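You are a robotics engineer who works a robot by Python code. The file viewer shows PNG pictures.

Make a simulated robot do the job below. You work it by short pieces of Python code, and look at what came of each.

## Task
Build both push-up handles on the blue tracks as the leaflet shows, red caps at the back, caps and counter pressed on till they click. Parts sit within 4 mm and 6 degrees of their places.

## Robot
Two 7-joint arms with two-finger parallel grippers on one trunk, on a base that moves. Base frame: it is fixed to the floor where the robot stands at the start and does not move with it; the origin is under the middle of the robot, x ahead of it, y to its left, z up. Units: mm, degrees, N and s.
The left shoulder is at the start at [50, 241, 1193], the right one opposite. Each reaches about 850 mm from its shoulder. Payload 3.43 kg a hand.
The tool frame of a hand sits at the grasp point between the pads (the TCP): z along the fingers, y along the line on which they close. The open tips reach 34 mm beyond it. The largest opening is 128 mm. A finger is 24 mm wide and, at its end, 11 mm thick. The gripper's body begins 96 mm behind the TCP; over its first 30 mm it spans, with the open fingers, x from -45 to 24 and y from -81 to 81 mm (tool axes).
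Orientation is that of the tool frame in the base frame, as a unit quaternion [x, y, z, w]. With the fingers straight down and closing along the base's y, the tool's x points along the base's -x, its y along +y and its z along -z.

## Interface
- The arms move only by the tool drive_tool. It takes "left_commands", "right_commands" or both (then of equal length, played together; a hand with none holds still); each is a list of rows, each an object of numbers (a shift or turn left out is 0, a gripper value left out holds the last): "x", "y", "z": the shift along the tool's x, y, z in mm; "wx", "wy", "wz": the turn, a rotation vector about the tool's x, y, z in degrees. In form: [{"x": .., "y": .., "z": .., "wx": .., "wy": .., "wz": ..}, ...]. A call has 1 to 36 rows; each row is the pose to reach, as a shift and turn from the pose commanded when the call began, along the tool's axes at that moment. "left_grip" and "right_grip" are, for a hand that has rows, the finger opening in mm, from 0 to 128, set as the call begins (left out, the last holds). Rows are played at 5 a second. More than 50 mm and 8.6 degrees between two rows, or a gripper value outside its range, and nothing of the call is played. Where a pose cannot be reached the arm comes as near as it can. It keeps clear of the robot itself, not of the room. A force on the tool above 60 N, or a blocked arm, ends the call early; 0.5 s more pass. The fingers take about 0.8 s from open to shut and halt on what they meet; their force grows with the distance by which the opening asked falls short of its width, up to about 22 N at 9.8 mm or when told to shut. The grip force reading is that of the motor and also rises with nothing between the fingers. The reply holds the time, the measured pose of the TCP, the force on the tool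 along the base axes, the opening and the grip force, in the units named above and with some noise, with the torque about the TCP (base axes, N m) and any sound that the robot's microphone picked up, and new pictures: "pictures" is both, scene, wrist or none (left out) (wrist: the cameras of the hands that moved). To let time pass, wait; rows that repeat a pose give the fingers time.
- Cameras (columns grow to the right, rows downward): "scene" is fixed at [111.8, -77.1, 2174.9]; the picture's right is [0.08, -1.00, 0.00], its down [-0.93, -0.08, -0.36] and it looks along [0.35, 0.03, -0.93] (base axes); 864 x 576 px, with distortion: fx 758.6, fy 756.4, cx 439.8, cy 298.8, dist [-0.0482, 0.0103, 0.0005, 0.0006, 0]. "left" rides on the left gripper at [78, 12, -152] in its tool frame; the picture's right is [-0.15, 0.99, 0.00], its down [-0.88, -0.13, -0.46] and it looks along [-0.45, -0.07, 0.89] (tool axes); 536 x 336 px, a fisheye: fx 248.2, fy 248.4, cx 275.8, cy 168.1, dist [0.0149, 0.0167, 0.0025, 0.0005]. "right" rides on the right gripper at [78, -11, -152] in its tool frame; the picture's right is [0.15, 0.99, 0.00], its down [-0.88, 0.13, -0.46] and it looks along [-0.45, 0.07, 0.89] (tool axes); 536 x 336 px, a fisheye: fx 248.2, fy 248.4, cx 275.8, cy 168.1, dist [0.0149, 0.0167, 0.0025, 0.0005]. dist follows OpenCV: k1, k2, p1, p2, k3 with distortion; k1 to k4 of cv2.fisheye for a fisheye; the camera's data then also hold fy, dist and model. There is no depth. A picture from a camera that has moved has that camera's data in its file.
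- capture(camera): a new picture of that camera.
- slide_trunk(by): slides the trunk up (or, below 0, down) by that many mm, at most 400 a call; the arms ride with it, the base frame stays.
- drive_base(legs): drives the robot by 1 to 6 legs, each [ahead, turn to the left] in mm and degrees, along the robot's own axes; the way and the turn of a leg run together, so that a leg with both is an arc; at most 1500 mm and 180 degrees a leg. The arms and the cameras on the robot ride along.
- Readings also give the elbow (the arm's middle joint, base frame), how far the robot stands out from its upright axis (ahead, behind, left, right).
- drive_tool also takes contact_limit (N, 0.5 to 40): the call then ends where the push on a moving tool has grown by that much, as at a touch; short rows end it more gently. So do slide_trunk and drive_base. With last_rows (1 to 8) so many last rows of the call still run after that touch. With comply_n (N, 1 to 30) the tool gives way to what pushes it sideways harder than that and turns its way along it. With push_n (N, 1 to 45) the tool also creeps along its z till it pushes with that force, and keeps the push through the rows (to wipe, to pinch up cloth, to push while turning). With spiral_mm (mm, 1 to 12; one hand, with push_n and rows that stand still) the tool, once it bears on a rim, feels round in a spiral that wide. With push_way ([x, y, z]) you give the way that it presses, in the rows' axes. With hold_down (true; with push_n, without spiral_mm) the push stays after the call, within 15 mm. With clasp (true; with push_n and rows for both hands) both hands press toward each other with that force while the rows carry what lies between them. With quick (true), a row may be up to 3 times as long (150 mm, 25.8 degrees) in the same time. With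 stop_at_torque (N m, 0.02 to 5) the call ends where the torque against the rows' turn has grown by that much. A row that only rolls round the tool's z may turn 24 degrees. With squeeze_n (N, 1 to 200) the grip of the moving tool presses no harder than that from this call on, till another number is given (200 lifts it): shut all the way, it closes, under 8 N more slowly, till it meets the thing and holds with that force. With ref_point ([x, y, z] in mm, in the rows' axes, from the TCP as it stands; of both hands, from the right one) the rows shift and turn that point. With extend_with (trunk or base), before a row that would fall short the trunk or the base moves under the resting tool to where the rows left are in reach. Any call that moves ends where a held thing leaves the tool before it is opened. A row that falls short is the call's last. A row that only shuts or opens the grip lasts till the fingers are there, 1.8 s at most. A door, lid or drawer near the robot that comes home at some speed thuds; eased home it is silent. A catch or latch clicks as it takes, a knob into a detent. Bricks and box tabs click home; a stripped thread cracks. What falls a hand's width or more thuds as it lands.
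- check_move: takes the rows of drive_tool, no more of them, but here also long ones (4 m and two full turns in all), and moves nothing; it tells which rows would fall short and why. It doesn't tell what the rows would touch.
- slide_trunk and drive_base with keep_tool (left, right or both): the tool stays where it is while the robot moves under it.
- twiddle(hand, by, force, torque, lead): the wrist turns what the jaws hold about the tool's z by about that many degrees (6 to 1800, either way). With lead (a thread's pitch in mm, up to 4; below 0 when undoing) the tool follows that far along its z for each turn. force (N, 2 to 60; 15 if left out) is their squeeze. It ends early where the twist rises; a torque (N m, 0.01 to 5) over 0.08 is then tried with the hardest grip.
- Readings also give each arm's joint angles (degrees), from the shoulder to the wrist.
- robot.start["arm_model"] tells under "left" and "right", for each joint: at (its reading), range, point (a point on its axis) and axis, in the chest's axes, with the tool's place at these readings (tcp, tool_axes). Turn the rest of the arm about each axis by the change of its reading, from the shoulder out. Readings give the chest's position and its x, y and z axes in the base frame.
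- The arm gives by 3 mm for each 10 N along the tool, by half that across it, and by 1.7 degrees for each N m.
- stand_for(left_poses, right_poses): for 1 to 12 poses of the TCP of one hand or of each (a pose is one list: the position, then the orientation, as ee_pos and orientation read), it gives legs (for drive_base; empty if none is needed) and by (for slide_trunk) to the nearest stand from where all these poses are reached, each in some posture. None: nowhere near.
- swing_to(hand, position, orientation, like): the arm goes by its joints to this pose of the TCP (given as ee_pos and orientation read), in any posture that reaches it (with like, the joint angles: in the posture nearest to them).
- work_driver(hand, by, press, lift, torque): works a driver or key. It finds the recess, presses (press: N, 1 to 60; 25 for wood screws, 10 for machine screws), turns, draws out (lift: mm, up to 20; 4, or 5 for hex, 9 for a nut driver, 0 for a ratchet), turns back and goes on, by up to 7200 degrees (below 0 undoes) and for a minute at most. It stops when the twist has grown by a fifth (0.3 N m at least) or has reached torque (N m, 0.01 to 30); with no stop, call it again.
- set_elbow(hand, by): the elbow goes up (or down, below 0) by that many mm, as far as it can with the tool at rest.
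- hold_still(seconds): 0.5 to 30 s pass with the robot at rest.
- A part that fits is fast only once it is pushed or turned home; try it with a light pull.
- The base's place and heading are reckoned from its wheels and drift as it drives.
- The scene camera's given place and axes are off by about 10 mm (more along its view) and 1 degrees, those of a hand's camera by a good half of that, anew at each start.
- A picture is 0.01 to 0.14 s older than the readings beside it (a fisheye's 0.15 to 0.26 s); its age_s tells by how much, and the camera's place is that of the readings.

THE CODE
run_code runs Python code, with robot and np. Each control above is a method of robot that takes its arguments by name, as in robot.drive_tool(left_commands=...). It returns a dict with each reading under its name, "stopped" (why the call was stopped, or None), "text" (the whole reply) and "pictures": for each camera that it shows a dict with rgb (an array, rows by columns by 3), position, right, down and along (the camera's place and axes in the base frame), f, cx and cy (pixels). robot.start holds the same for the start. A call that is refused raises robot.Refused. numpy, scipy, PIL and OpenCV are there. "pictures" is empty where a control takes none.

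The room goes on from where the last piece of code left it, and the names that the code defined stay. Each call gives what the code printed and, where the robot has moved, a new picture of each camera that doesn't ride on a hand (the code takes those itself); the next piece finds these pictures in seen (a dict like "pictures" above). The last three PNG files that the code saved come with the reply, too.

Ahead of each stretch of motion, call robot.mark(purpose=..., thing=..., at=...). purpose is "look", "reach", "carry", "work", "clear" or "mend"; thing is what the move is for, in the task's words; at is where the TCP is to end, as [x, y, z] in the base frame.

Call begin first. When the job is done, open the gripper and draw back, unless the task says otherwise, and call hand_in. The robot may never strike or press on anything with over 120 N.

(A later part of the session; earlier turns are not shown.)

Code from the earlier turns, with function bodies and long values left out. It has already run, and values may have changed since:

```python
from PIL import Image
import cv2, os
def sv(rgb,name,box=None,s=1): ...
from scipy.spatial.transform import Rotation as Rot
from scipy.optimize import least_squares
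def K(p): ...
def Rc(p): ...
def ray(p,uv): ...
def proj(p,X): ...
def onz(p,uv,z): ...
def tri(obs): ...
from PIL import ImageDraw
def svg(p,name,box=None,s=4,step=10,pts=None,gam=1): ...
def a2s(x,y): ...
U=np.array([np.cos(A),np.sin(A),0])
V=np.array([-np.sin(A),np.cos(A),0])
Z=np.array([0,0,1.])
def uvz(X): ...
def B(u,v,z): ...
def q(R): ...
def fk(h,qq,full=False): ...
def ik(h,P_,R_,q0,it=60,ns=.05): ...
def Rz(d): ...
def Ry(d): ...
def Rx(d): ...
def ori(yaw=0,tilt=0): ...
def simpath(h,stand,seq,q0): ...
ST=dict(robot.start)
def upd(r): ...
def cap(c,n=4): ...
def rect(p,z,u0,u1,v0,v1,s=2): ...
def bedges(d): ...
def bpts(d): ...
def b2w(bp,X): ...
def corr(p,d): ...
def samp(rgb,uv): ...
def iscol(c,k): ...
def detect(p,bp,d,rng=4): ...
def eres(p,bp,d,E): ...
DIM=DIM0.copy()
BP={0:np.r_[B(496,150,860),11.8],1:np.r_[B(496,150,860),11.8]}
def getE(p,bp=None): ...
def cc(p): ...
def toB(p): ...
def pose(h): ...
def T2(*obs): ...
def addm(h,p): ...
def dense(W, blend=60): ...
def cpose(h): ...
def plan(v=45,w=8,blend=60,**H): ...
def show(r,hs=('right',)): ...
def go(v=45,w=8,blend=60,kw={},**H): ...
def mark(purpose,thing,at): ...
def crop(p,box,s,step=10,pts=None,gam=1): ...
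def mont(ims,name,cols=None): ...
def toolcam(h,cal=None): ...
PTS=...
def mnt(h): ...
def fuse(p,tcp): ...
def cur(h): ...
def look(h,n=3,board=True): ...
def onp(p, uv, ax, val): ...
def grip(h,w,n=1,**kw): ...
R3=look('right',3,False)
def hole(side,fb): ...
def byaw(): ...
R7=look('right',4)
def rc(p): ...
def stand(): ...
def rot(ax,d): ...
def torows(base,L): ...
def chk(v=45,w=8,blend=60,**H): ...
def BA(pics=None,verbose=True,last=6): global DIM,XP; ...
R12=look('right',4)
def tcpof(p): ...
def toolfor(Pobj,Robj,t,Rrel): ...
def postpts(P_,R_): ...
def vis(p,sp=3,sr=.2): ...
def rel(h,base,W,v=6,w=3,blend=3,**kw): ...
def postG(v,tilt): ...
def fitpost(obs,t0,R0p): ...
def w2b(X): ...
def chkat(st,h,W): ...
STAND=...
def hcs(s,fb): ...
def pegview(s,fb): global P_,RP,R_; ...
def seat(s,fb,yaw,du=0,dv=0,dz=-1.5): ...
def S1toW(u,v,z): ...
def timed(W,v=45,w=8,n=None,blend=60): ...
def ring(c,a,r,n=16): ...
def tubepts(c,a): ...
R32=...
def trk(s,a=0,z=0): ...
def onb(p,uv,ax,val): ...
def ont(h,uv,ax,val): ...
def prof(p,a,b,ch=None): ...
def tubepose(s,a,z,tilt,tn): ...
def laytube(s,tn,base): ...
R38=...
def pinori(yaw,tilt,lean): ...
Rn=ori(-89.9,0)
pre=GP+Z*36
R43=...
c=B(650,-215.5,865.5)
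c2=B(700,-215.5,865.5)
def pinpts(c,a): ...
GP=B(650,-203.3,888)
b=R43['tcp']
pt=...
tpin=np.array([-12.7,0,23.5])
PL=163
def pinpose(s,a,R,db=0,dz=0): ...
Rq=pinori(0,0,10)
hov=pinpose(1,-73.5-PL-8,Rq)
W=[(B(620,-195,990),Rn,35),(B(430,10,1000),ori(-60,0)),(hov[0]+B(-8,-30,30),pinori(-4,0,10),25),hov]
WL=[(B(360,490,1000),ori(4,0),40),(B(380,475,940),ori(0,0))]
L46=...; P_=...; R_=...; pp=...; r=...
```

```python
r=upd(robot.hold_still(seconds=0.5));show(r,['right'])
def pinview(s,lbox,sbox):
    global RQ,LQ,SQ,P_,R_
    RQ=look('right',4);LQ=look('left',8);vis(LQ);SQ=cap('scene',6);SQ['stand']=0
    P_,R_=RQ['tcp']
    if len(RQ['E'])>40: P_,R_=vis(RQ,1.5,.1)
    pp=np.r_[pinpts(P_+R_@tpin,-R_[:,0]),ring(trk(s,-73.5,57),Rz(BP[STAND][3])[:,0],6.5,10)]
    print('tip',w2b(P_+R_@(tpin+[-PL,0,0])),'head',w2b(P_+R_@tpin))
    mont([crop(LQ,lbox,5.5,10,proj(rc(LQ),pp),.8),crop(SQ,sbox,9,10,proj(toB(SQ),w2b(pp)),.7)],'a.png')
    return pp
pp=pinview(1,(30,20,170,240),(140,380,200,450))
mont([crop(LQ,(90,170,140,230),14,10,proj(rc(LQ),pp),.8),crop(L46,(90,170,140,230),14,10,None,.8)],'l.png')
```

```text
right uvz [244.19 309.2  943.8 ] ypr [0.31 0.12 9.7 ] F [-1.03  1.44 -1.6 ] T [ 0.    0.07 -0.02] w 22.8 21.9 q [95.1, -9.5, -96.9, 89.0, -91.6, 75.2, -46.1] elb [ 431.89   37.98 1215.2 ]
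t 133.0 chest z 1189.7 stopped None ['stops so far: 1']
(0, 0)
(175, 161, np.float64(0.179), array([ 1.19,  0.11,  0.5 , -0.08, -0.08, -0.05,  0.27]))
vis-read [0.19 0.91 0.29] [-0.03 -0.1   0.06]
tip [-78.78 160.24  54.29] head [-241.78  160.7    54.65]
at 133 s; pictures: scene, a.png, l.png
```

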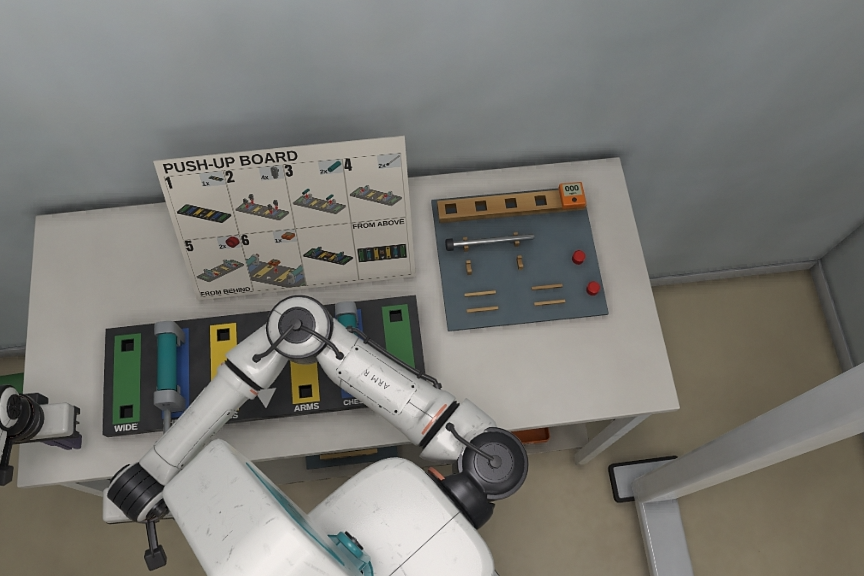

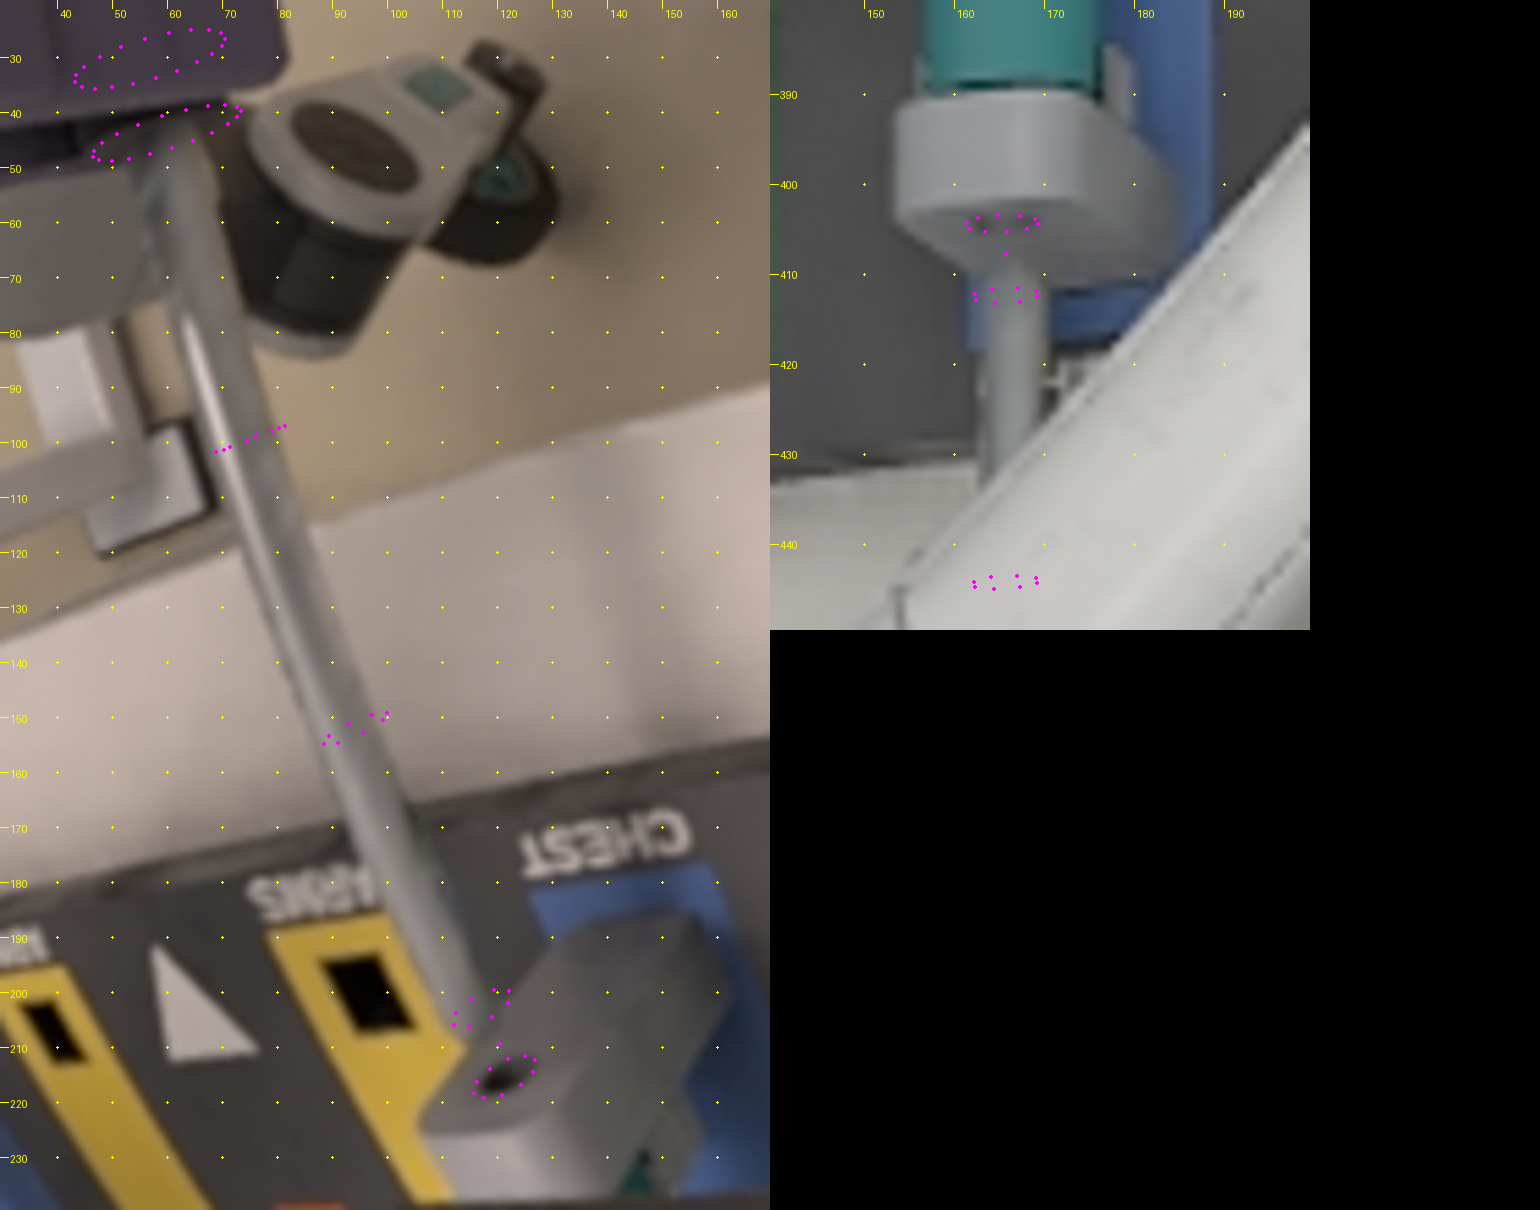

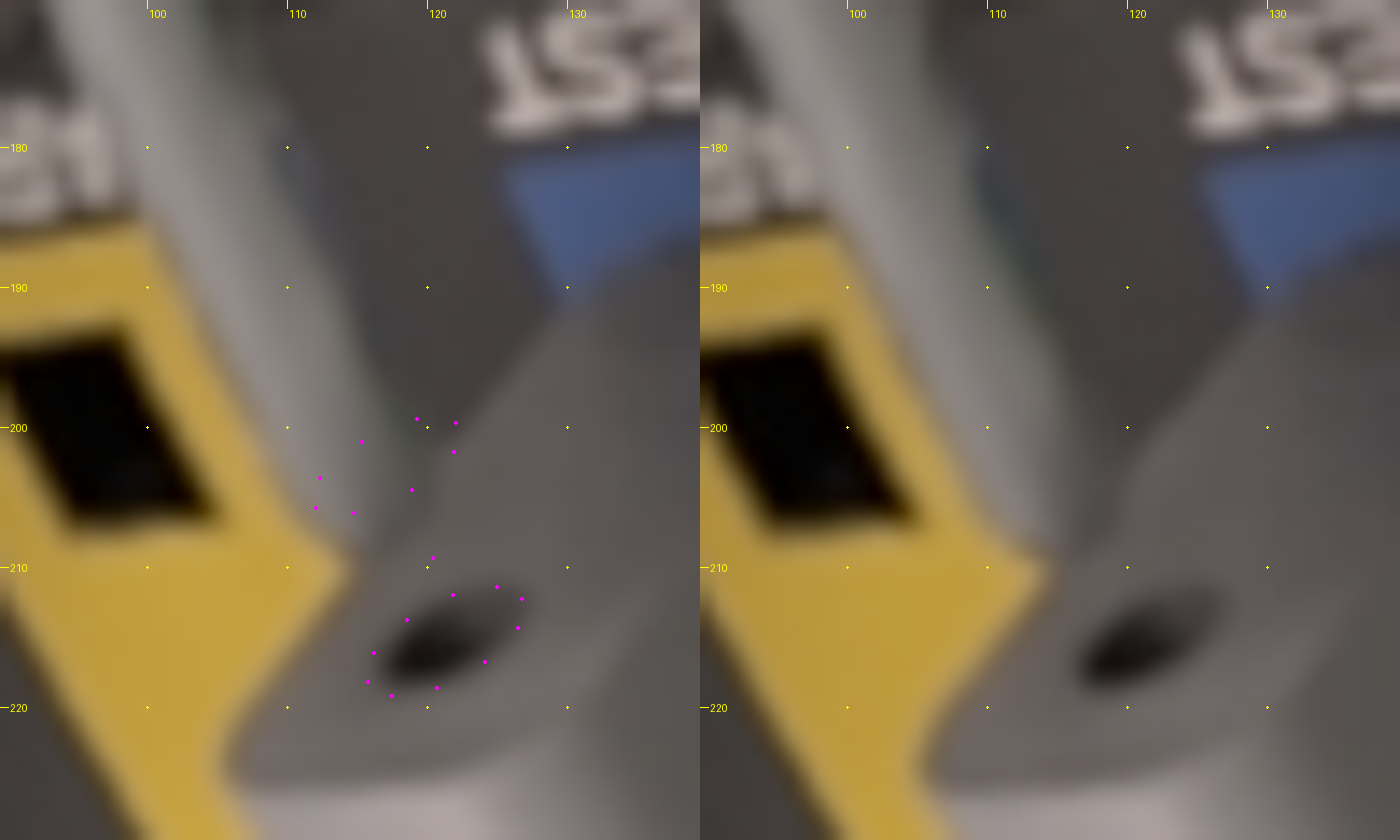

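```python
def linefit(a,obs,s):
    def f(x):
        out=[]
        for p,uv in obs:
            q_=proj(toB(p),[[a-3,s*DIM[1]+x[0],57+x[1]],[a+3,s*DIM[1]+x[0],57+x[1]]]);t=q_[1]-q_[0];t/=np.linalg.norm(t);out.append(t[0]*(uv[1]-q_[0][1])-t[1]*(uv[0]-q_[0][0]))
        return out
    return least_squares(f,[0,0]).x
print('tip',linefit(-87,[(LQ,(114.3,202)),(SQ,(166.5,413))],1))
print('hole',linefit(-73,[(LQ,(121.7,215)),(SQ,(165.3,404.3))],1))
def strip(p,s,a0,a1,half=14,k=8):
    # unrolled view along the bore, across = sideways seen from the camera
    c=toB(p);o=c['position'];n=np.array([0,-(o[2]-57),o[1]-s*DIM[1]]);n/=np.linalg.norm(n)
    aa,tt=np.meshgrid(np.arange(a0,a1,1/k),np.arange(half,-half,-1/k))
    X=np.c_[aa.ravel(),np.full(aa.size,s*DIM[1]),np.full(aa.size,57)]+tt.ravel()[:,None]*n
    m=proj(c,X).reshape(aa.shape+(2,)).astype(np.float32);im=cv2.remap(np.asarray(p['rgb']).astype(np.float32),m[...,0],m[...,1],cv2.INTER_CUBIC)
    im=Image.fromarray((255*np.clip(im/255,0,1)**.7).astype(np.uint8));d=ImageDraw.Draw(im)
    for a in range(int(a0//10+1)*10,int(a1),10):
        d.text(((a-a0)*k,0),str(a),fill=(255,255,0))
        for t in (-6,0,6): d.ellipse([(a-a0)*k-1.5,(half-t)*k-1.5,(a-a0)*k+1.5,(half-t)*k+1.5],fill=(255,0,255))
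    d.text((0,2*half*k-12),'up='+str(n.round(2)),fill=(255,255,0));return im
mont([strip(p,1,-255,-55) for p in (LQ,SQ,RQ)]+[strip(p,1,-100,100,22) for p in (SQ,)],'a.png',1)
```

```text
tip [-1.51 -1.31]
hole [ 0.25 -0.45]
at 133 s; pictures: a.png
```

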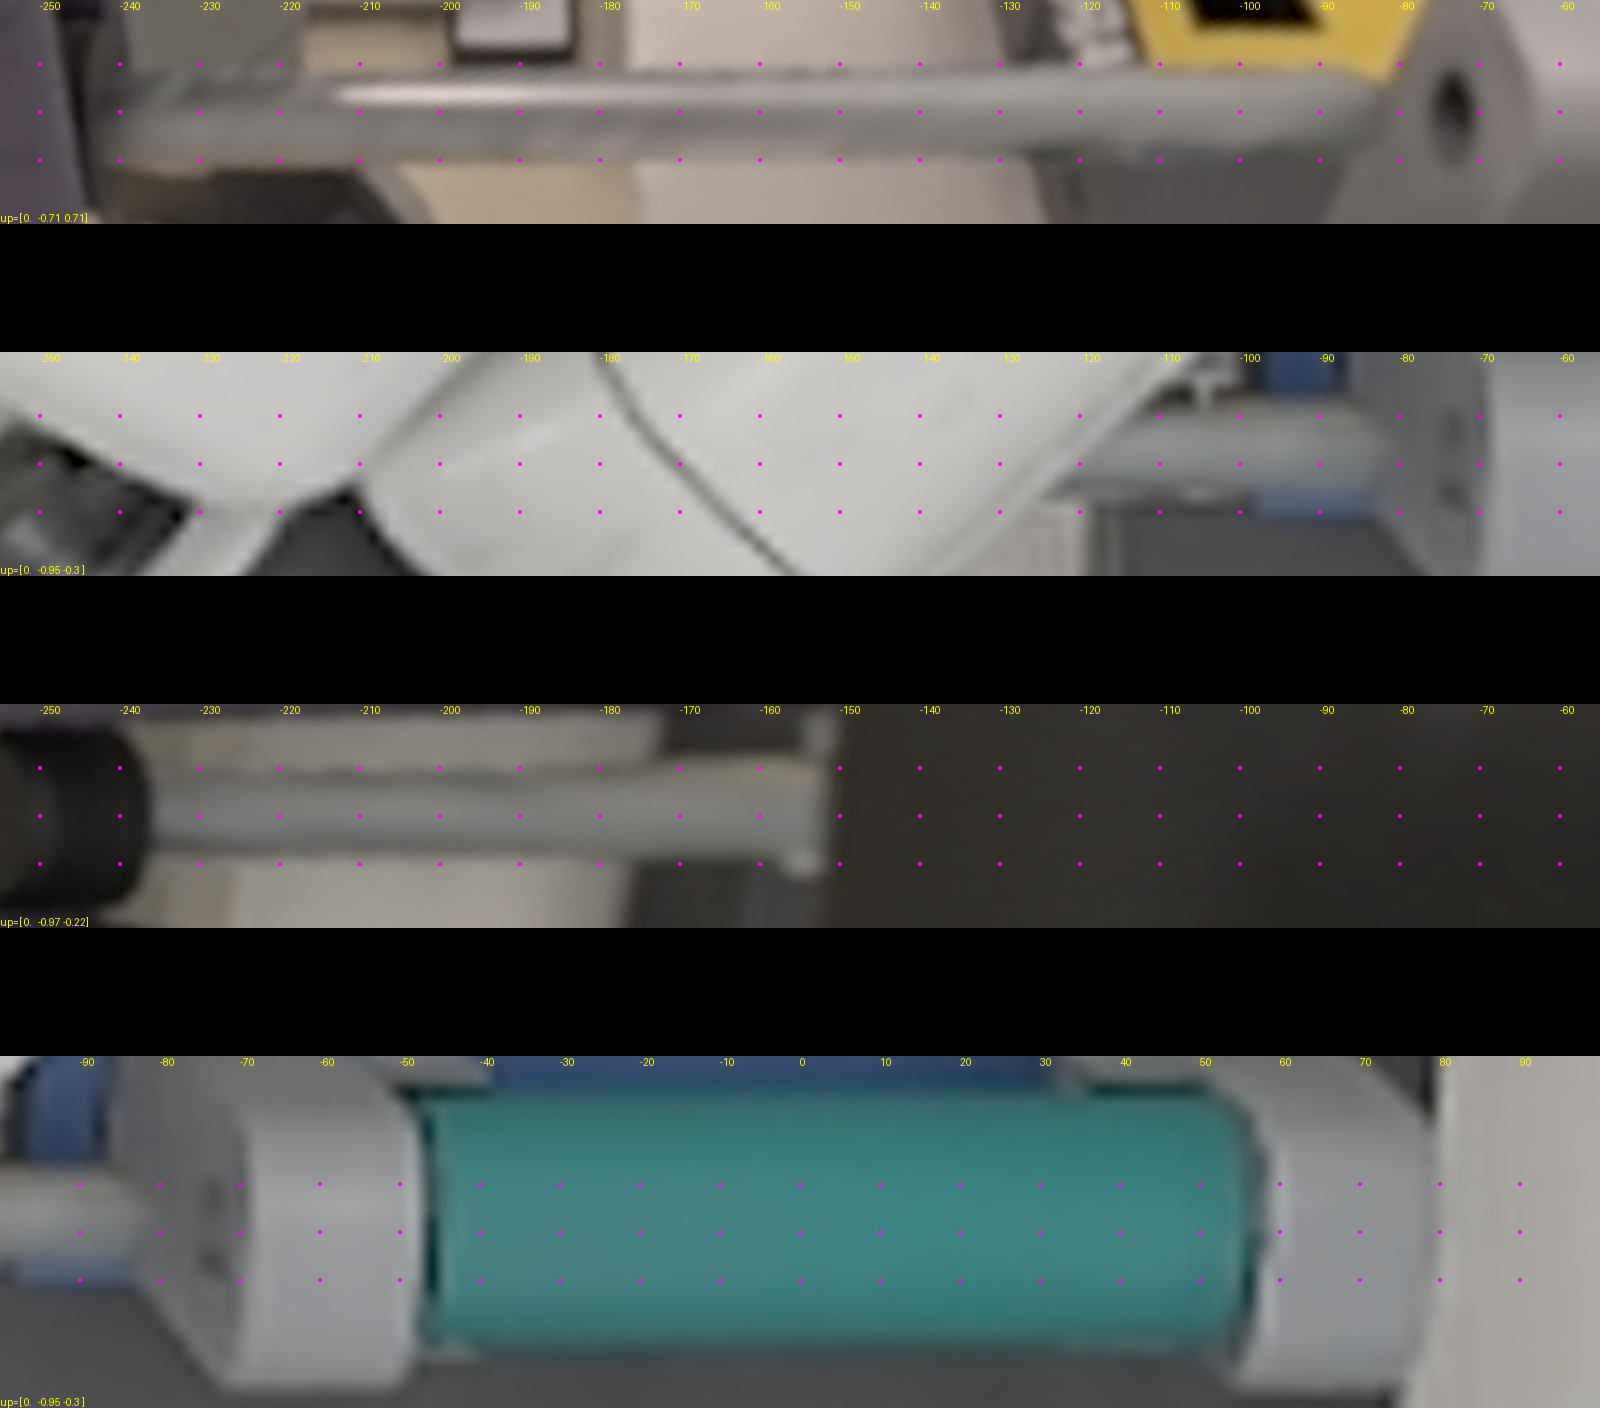

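```python
def pinbase(s,a,db,dz,d,R):
    Rb=Rz(BP[STAND][3]);d=Rb@np.array(d,float);d/=np.linalg.norm(d);c=np.cross(-R[:,0],d)
    Rr=Rot.from_rotvec(c).as_matrix()@R
    return pinpose(s,a,Rr,db,dz)
base=pinbase(1,-243,-.75,-2.6,(1,-.0048,.008),R_)
end=pinpose(1,-160,Rq,.2,-.1)
mark('work','handle pin',pinpose(1,-73.5,Rq)[0])
r=rel('right',base,[pinpose(1,-240,Rq,.2,-.1),end],v=5,blend=1.5,contact_limit=4)
pp=pinview(1,(30,20,170,240),(140,380,200,450))
mont([strip(p,1,-200,0) for p in (LQ,SQ,RQ)]+[strip(p,1,-100,100,22) for p in (SQ,)],'l.png',1)
```

```text
right uvz [326.04 310.28 946.2 ] ypr [ 0.55  0.18 10.06] F [-0.55  0.32 -0.4 ] T [-0.    0.04  0.  ] w 22.8 22.7 q [94.2, -0.9, -96.8, 85.8, -90.4, 74.7, -58.4] elb [ 465.06    5.51 1211.7 ]
t 137.1 chest z 1189.7 stopped None ["right joints allow a turn about the tool's z of: [230.0, -110.0]", 'stops so far: 1']
(71, 69, np.float64(0.187), array([ 0.42, -2.28, -0.68, -0.04,  0.14, -0.19,  0.32]))
(172, 161, np.float64(0.181), array([ 1.32,  0.16,  0.42, -0.04, -0.09, -0.07,  0.28]))
vis-read [0.15 0.99 0.26] [-0.04 -0.06  0.08]
vis-read [-1.78  0.83 -0.19] [0.01 0.04 0.09]
tip [  1.58 162.83  56.27] head [-161.42  162.12   56.87]
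at 137 s; pictures: scene, a.png, l.png
```

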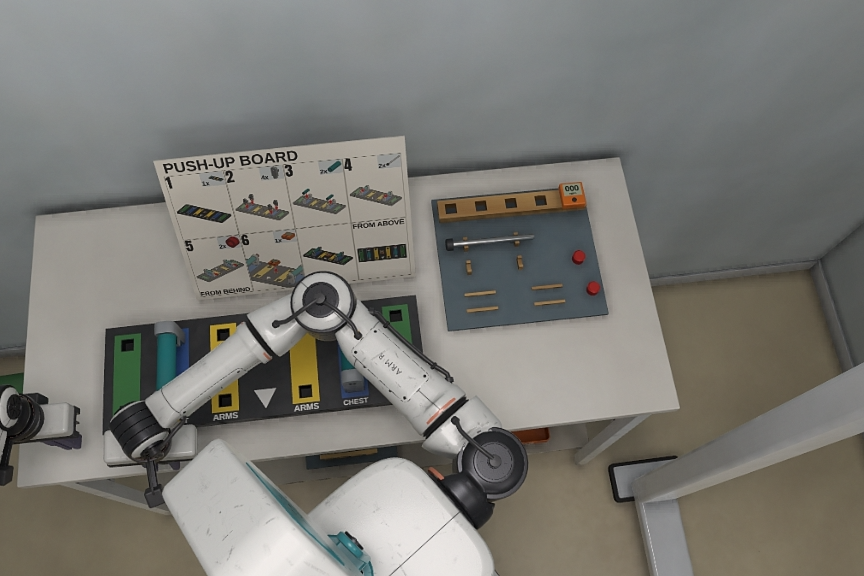

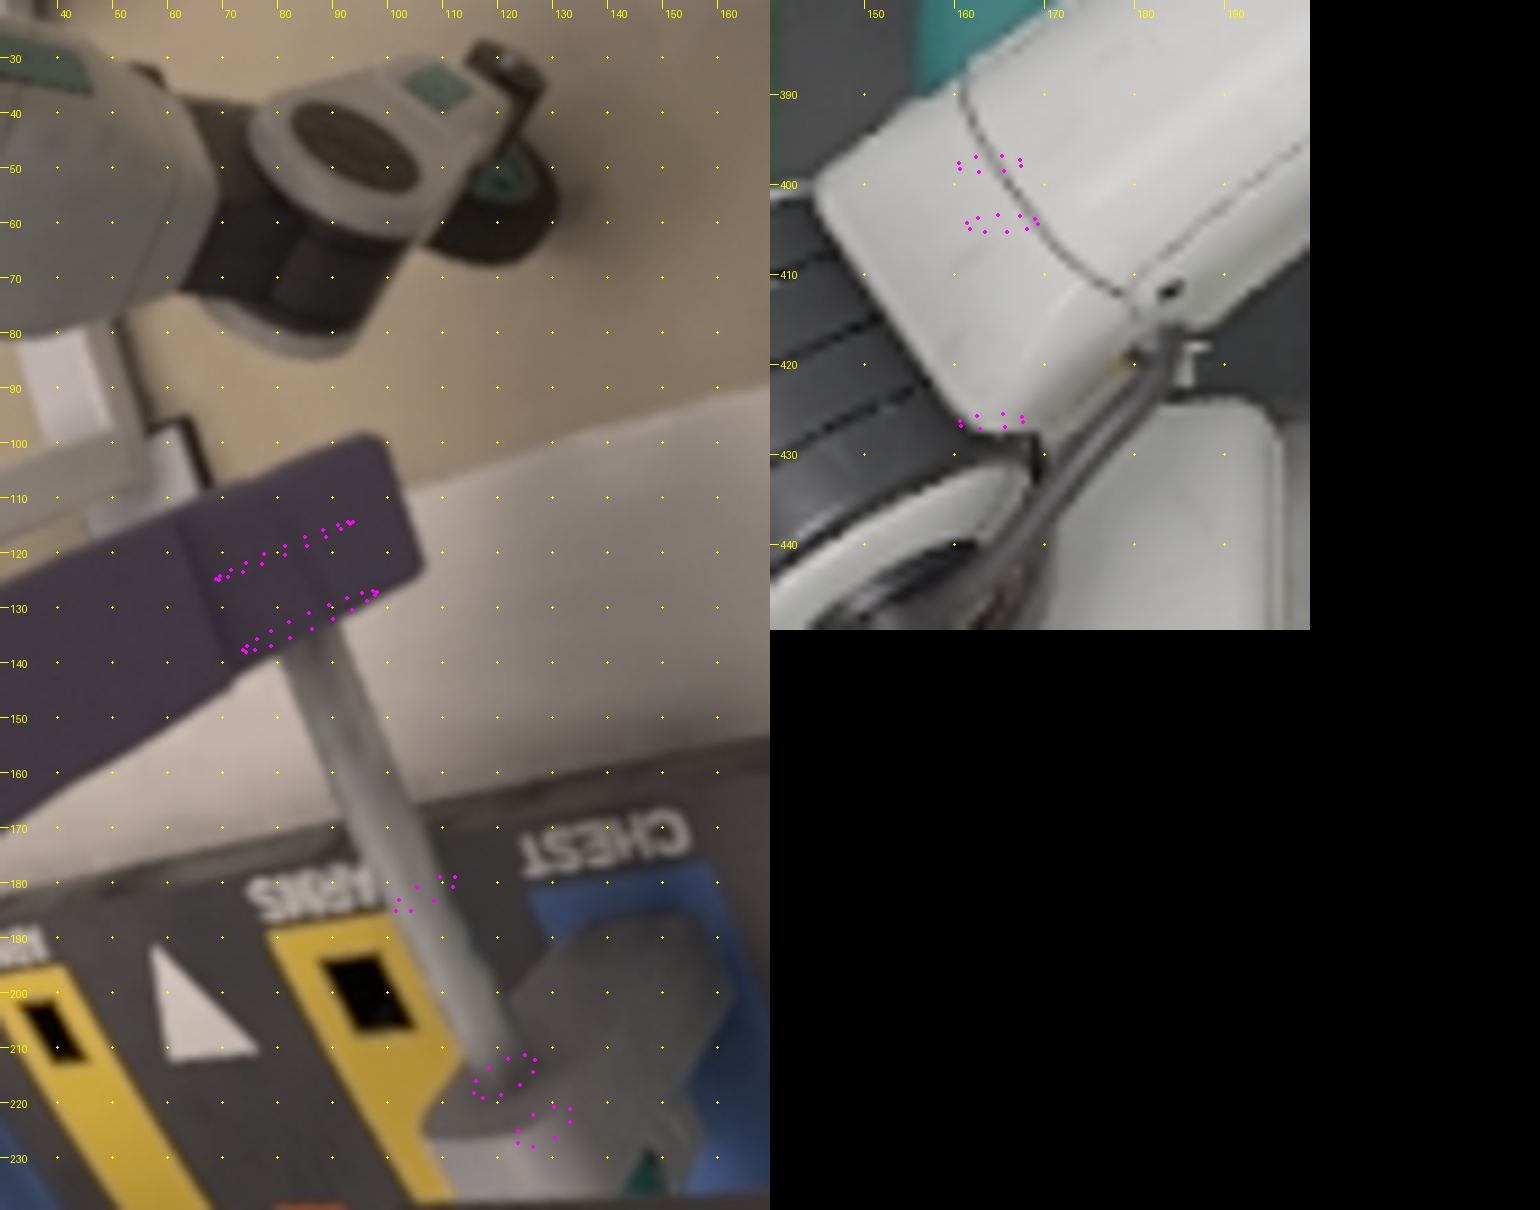

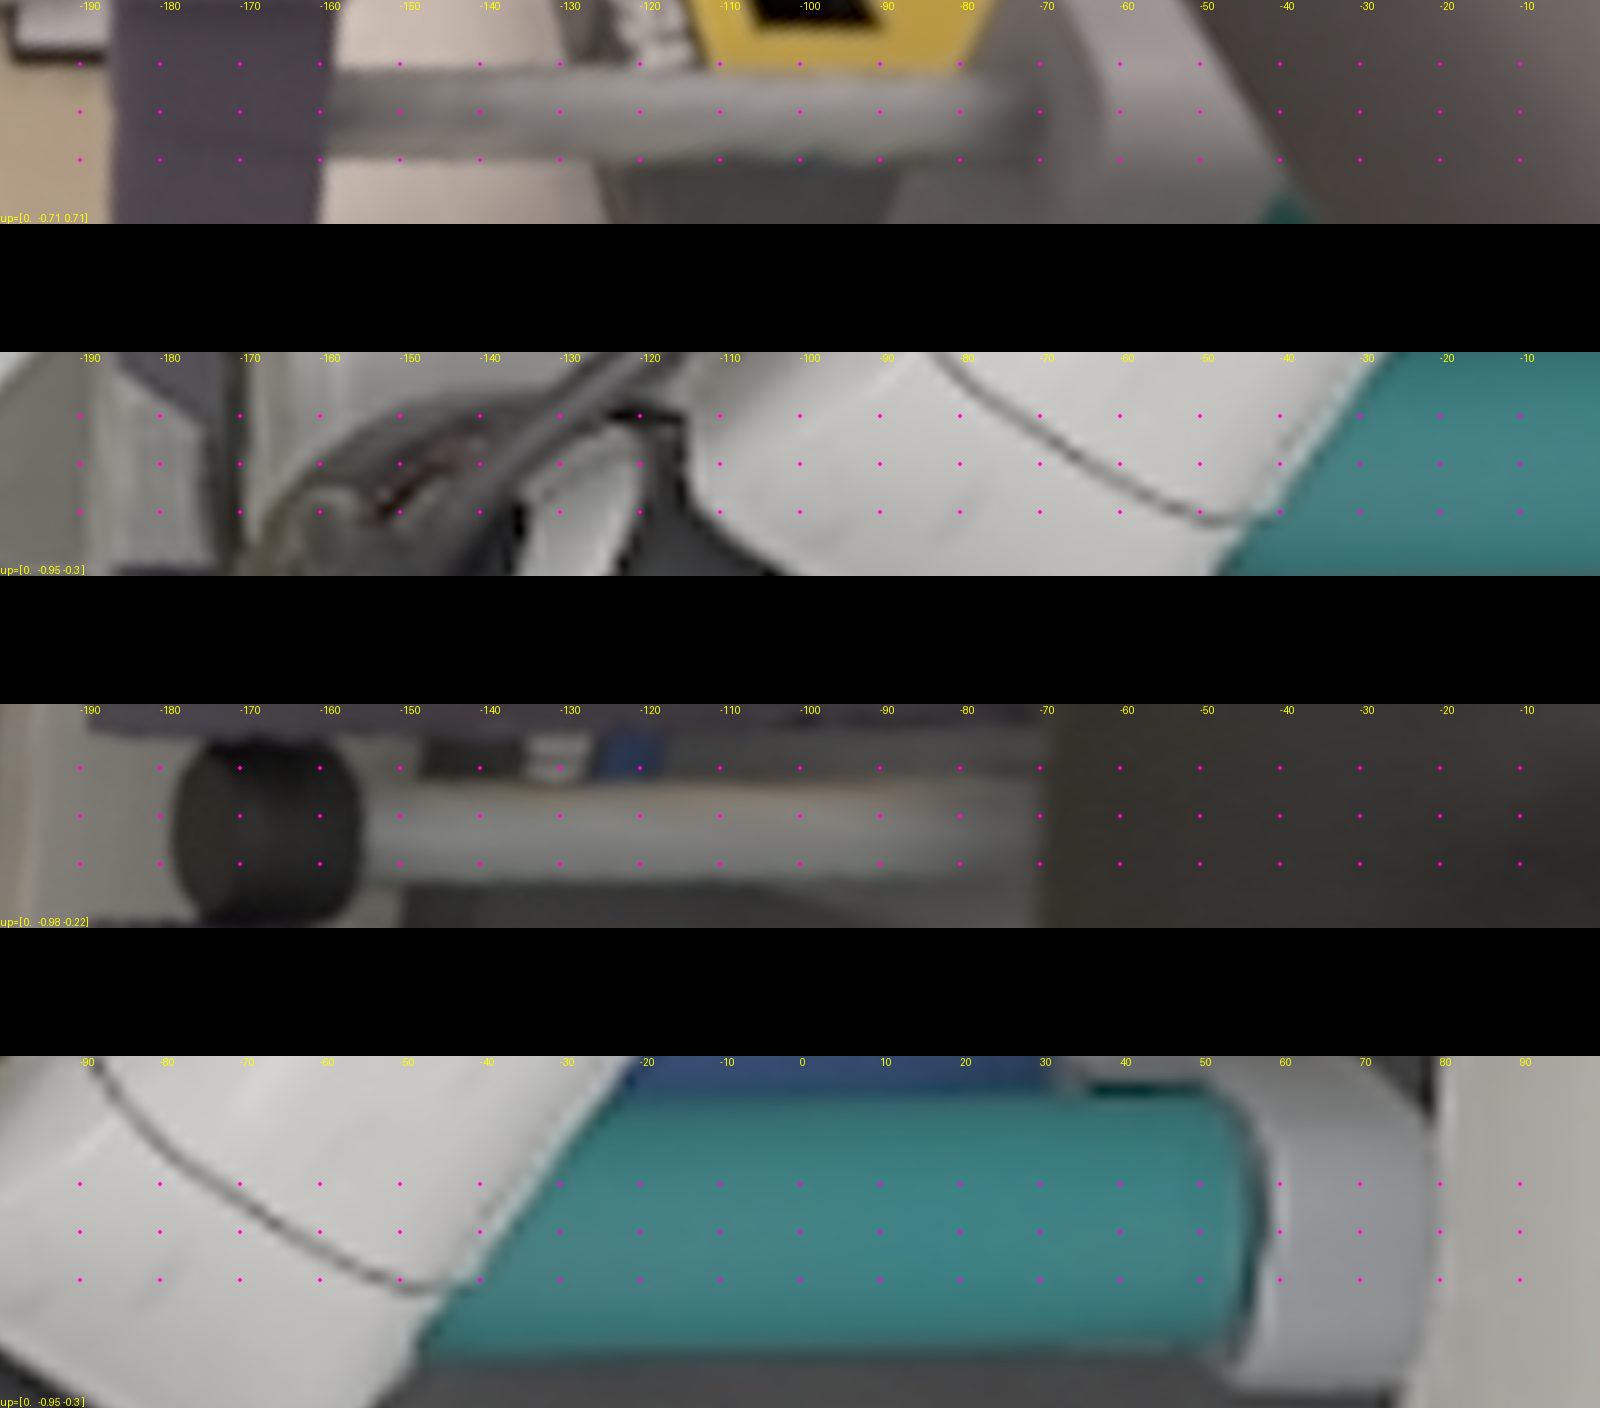

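```python
RQ['sig']=3
base=pinbase(1,-160,1.3,.5,(1,.003,-.002),Rq)
r=rel('right',base,[pinpose(1,-140,Rq,0,0),pinpose(1,-70.5,Rq,0,0)],v=5,blend=5,contact_limit=4)
pp=pinview(1,(60,140,200,260),(140,305,200,375));RQ['sig']=3
mont([strip(p,1,-100,100,22) for p in (LQ,SQ,RQ)],'l.png',1)
```

```text
right uvz [414.42 308.37 946.6 ] ypr [ 0.56  0.29 10.08] F [-2.1  -0.28  0.2 ] T [-0.07  0.08 -0.04] w 22.8 21.7 q [93.0, 5.3, -96.3, 77.7, -88.5, 75.0, -73.1] elb [ 482.85  -23.74 1206.8 ]
t 141.6 chest z 1189.7 stopped None ["right joints allow a turn about the tool's z of: [240.0, -90.0]", 'stops so far: 1']
(168, 166, np.float64(0.159), array([ 0.91, -0.1 ,  0.46, -0.05,  0.13,  0.03,  0.37]))
(100, 90, np.float64(0.177), array([ 1.44, -0.13,  0.63, -0.11, -0.09, -0.06,  0.28]))
vis-read [0.27 1.1  0.25] [-0.04 -0.02  0.07]
vis-read [ 0.09  1.41 -0.17] [0.11 0.01 0.02]
tip [ 92.14 160.77  56.07] head [-70.86 160.33  56.87]
at 142 s; pictures: scene, a.png, l.png
```

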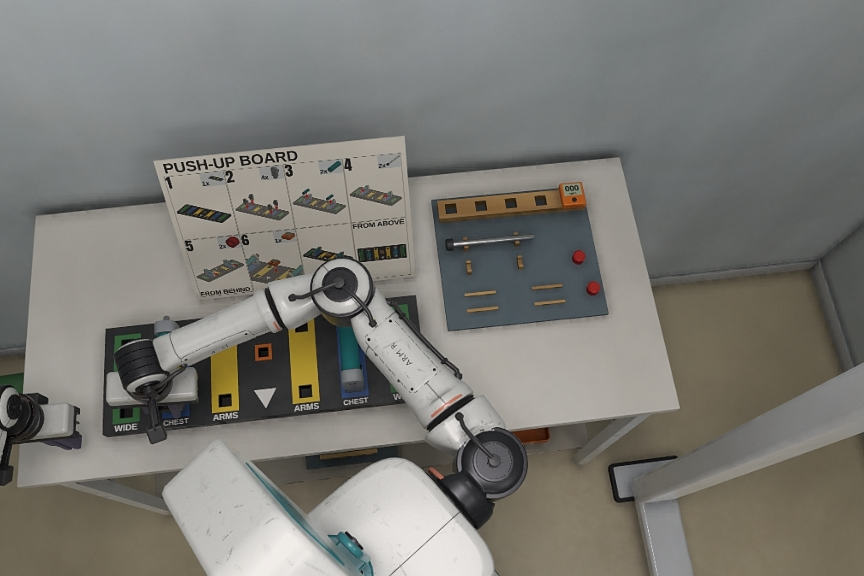

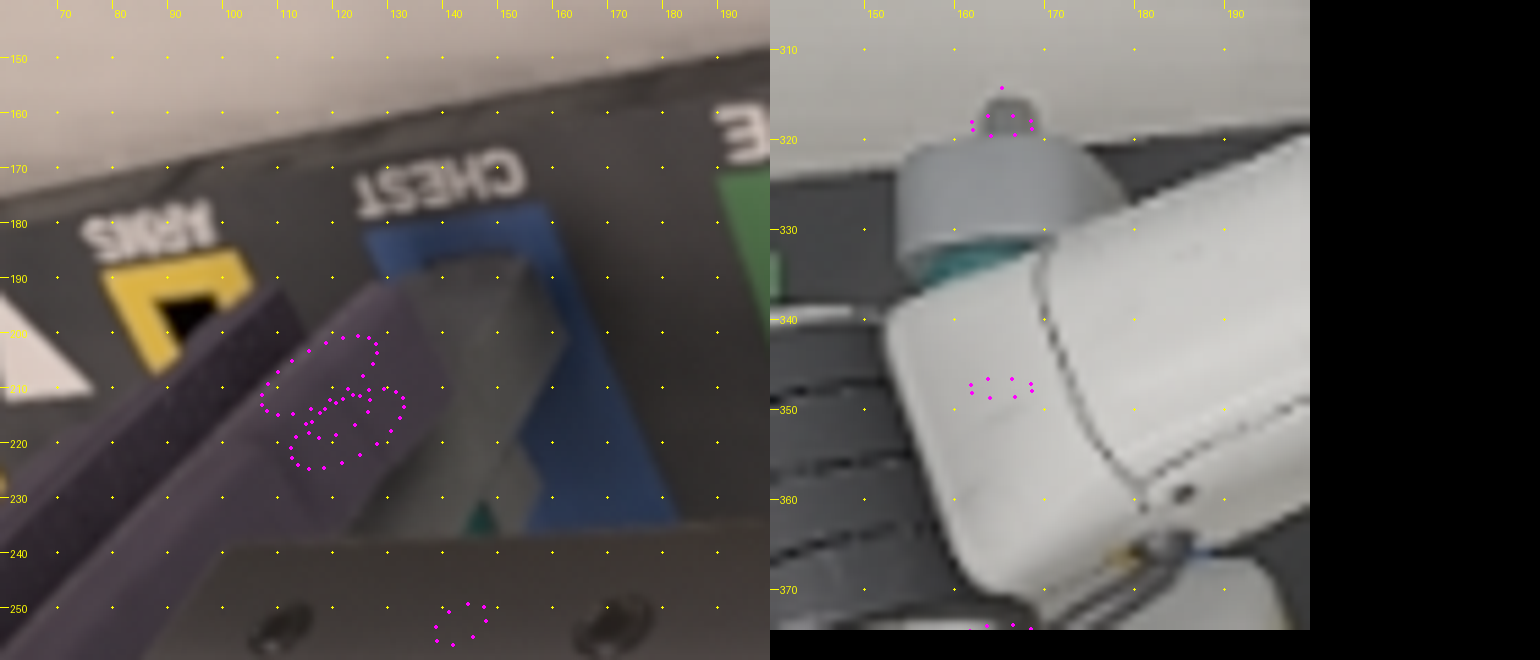

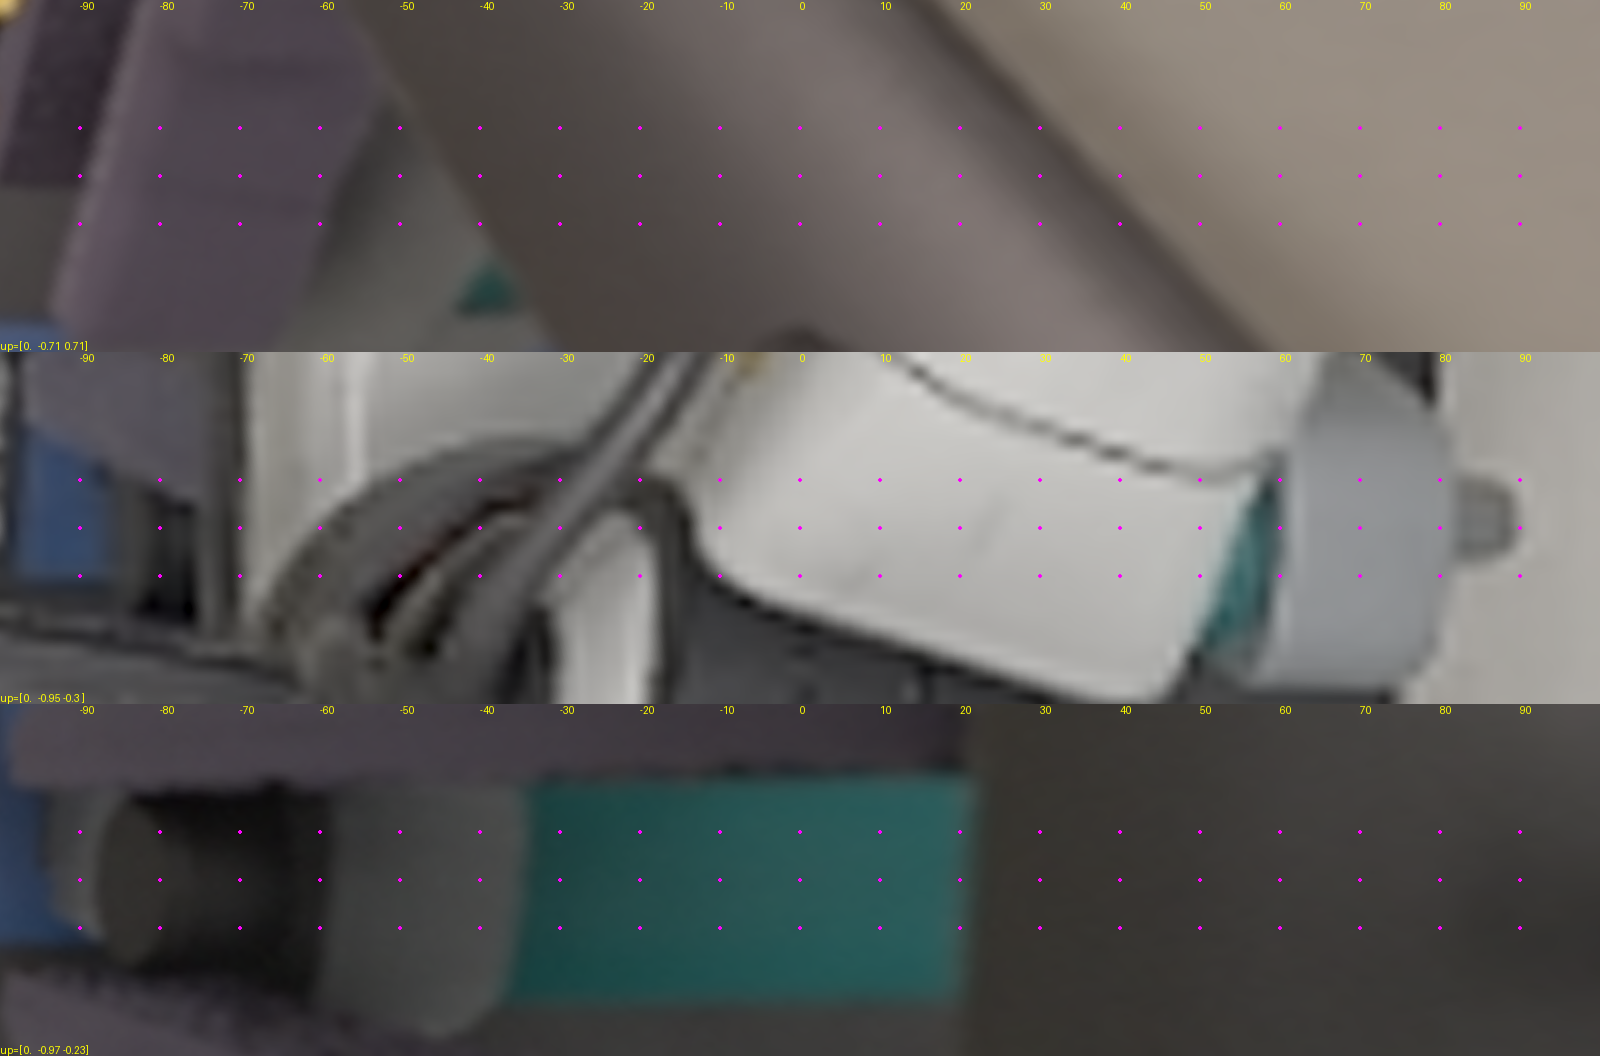

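```python
PL=160.5
mark('clear','handle pin',P_+Z*60)
grip('right',40)
R47=look('right',3);vis(R47)
for tilt,lean in [(-6,-20),(-8,-20),(-10,-20),(-8,-16)]:
    R=pinori(0,tilt,lean);f=lambda a:trk(-1,a-14,57)-R[:,2]*24
    print(tilt,lean,end=' ');chk(right=[(B(650,-200,1000),ori(-90,0)),(B(430,0,1000),ori(-30,0)),(f(-73.5-160-8)+Z*30,R,1),(f(-73.5-160-8),R,1),(f(-73.5),R)])
```

```text
right uvz [414.83 308.39 946.7 ] ypr [ 0.56  0.29 10.08] F [-1.41  0.09  0.7 ] T [-0.01  0.07 -0.06] w 40.1 0.0 q [93.0, 5.4, -96.2, 77.6, -88.4, 75.0, -73.2] elb [ 486.92  -22.86 1205.8 ]
t 142.2 chest z 1189.7 stopped None ["right joints allow a turn about the tool's z of: [240.0, -90.0]", 'stops so far: 1']
(164, 160, np.float64(0.176), array([ 0.53,  0.14,  0.08, -0.02,  0.21,  0.06,  0.37]))
vis-read [0.05 1.2  0.18] [0.19 0.04 0.04]
-6 -20 33 right hand would fall short: row 25 (row 25: the arm would meet the robot's body; short by 13.0 mm and 2.0 degrees; another posture of the arm reaches the last pose; with extend_with the robot looks for a place from which the rows are in reach)
-8 -20 33 every row is in reach
-10 -20 33 every row is in reach
-8 -16 32 right hand would fall short: row 24 (row 24: the arm would meet the robot's body; short by 14.0 mm and 3.0 degrees; another posture of the arm reaches the last pose; with extend_with the robot looks for a place from which the rows are in reach)
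at 142 s; pictures: scene
```

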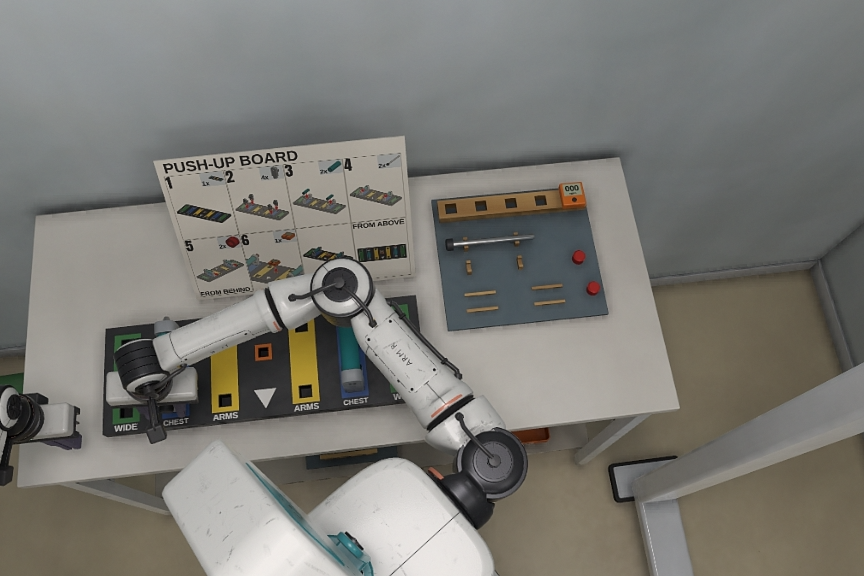

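```python
Rn=ori(-89.9,-10);tpin=np.array([-14.2,0,23.]);GP=B(700,-216.7,863.5)-Rn@tpin;pre=GP-Rn[:,2]*34
dpin=Rn.T@(-V);dpin[1]=0;dpin/=np.linalg.norm(dpin)
P0,R0_=cur('right')
W=[(P0-R0_[:,2]*55-U*8,R0_,22),(B(560,-120,1005),ori(-55,-6)),(pre+B(-10,-8,45),Rn,35),(pre,Rn)]
if chk(right=W):
    mark('reach','handle pin',pre)
    r=go(right=W)
    R48=look('right',4,False)
    svg(R48,'r.png',(200,100,350,270),6,10,proj(cc(R48),pinpts(B(700,-216.7,863.5),-V)),.6)
    L48=look('left',4);vis(L48);S48=cap('scene',5);S48['stand']=0
    mont([strip(p,1,-100,100,22) for p in (L48,S48)]+[strip(S48,-1,-100,100,22)],'l.png',1)
```

```text
21 every row is in reach
right uvz [ 698.38 -212.61  920.8 ] ypr [-89.81  10.02   0.16] F [-0.57  0.22 -0.4 ] T [ 0.02 -0.   -0.01] w 40.1 0.1 q [91.4, 83.4, -98.9, 84.6, -81.0, 76.6, -55.5] elb [ 444.76 -411.96 1192.1 ]
t 146.7 chest z 1193.8 stopped None ["right joints allow a turn about the tool's z of: [220.0, -110.0]", 'stops so far: 1']
(173, 156, np.float64(0.157), array([ 0.86, -0.31,  0.16, -0.03, -0.16, -0.06,  0.31]))
vis-read [-0.41  0.54  0.51] [-0.07 -0.04 -0.02]
at 147 s; pictures: scene, r.png, l.png
```

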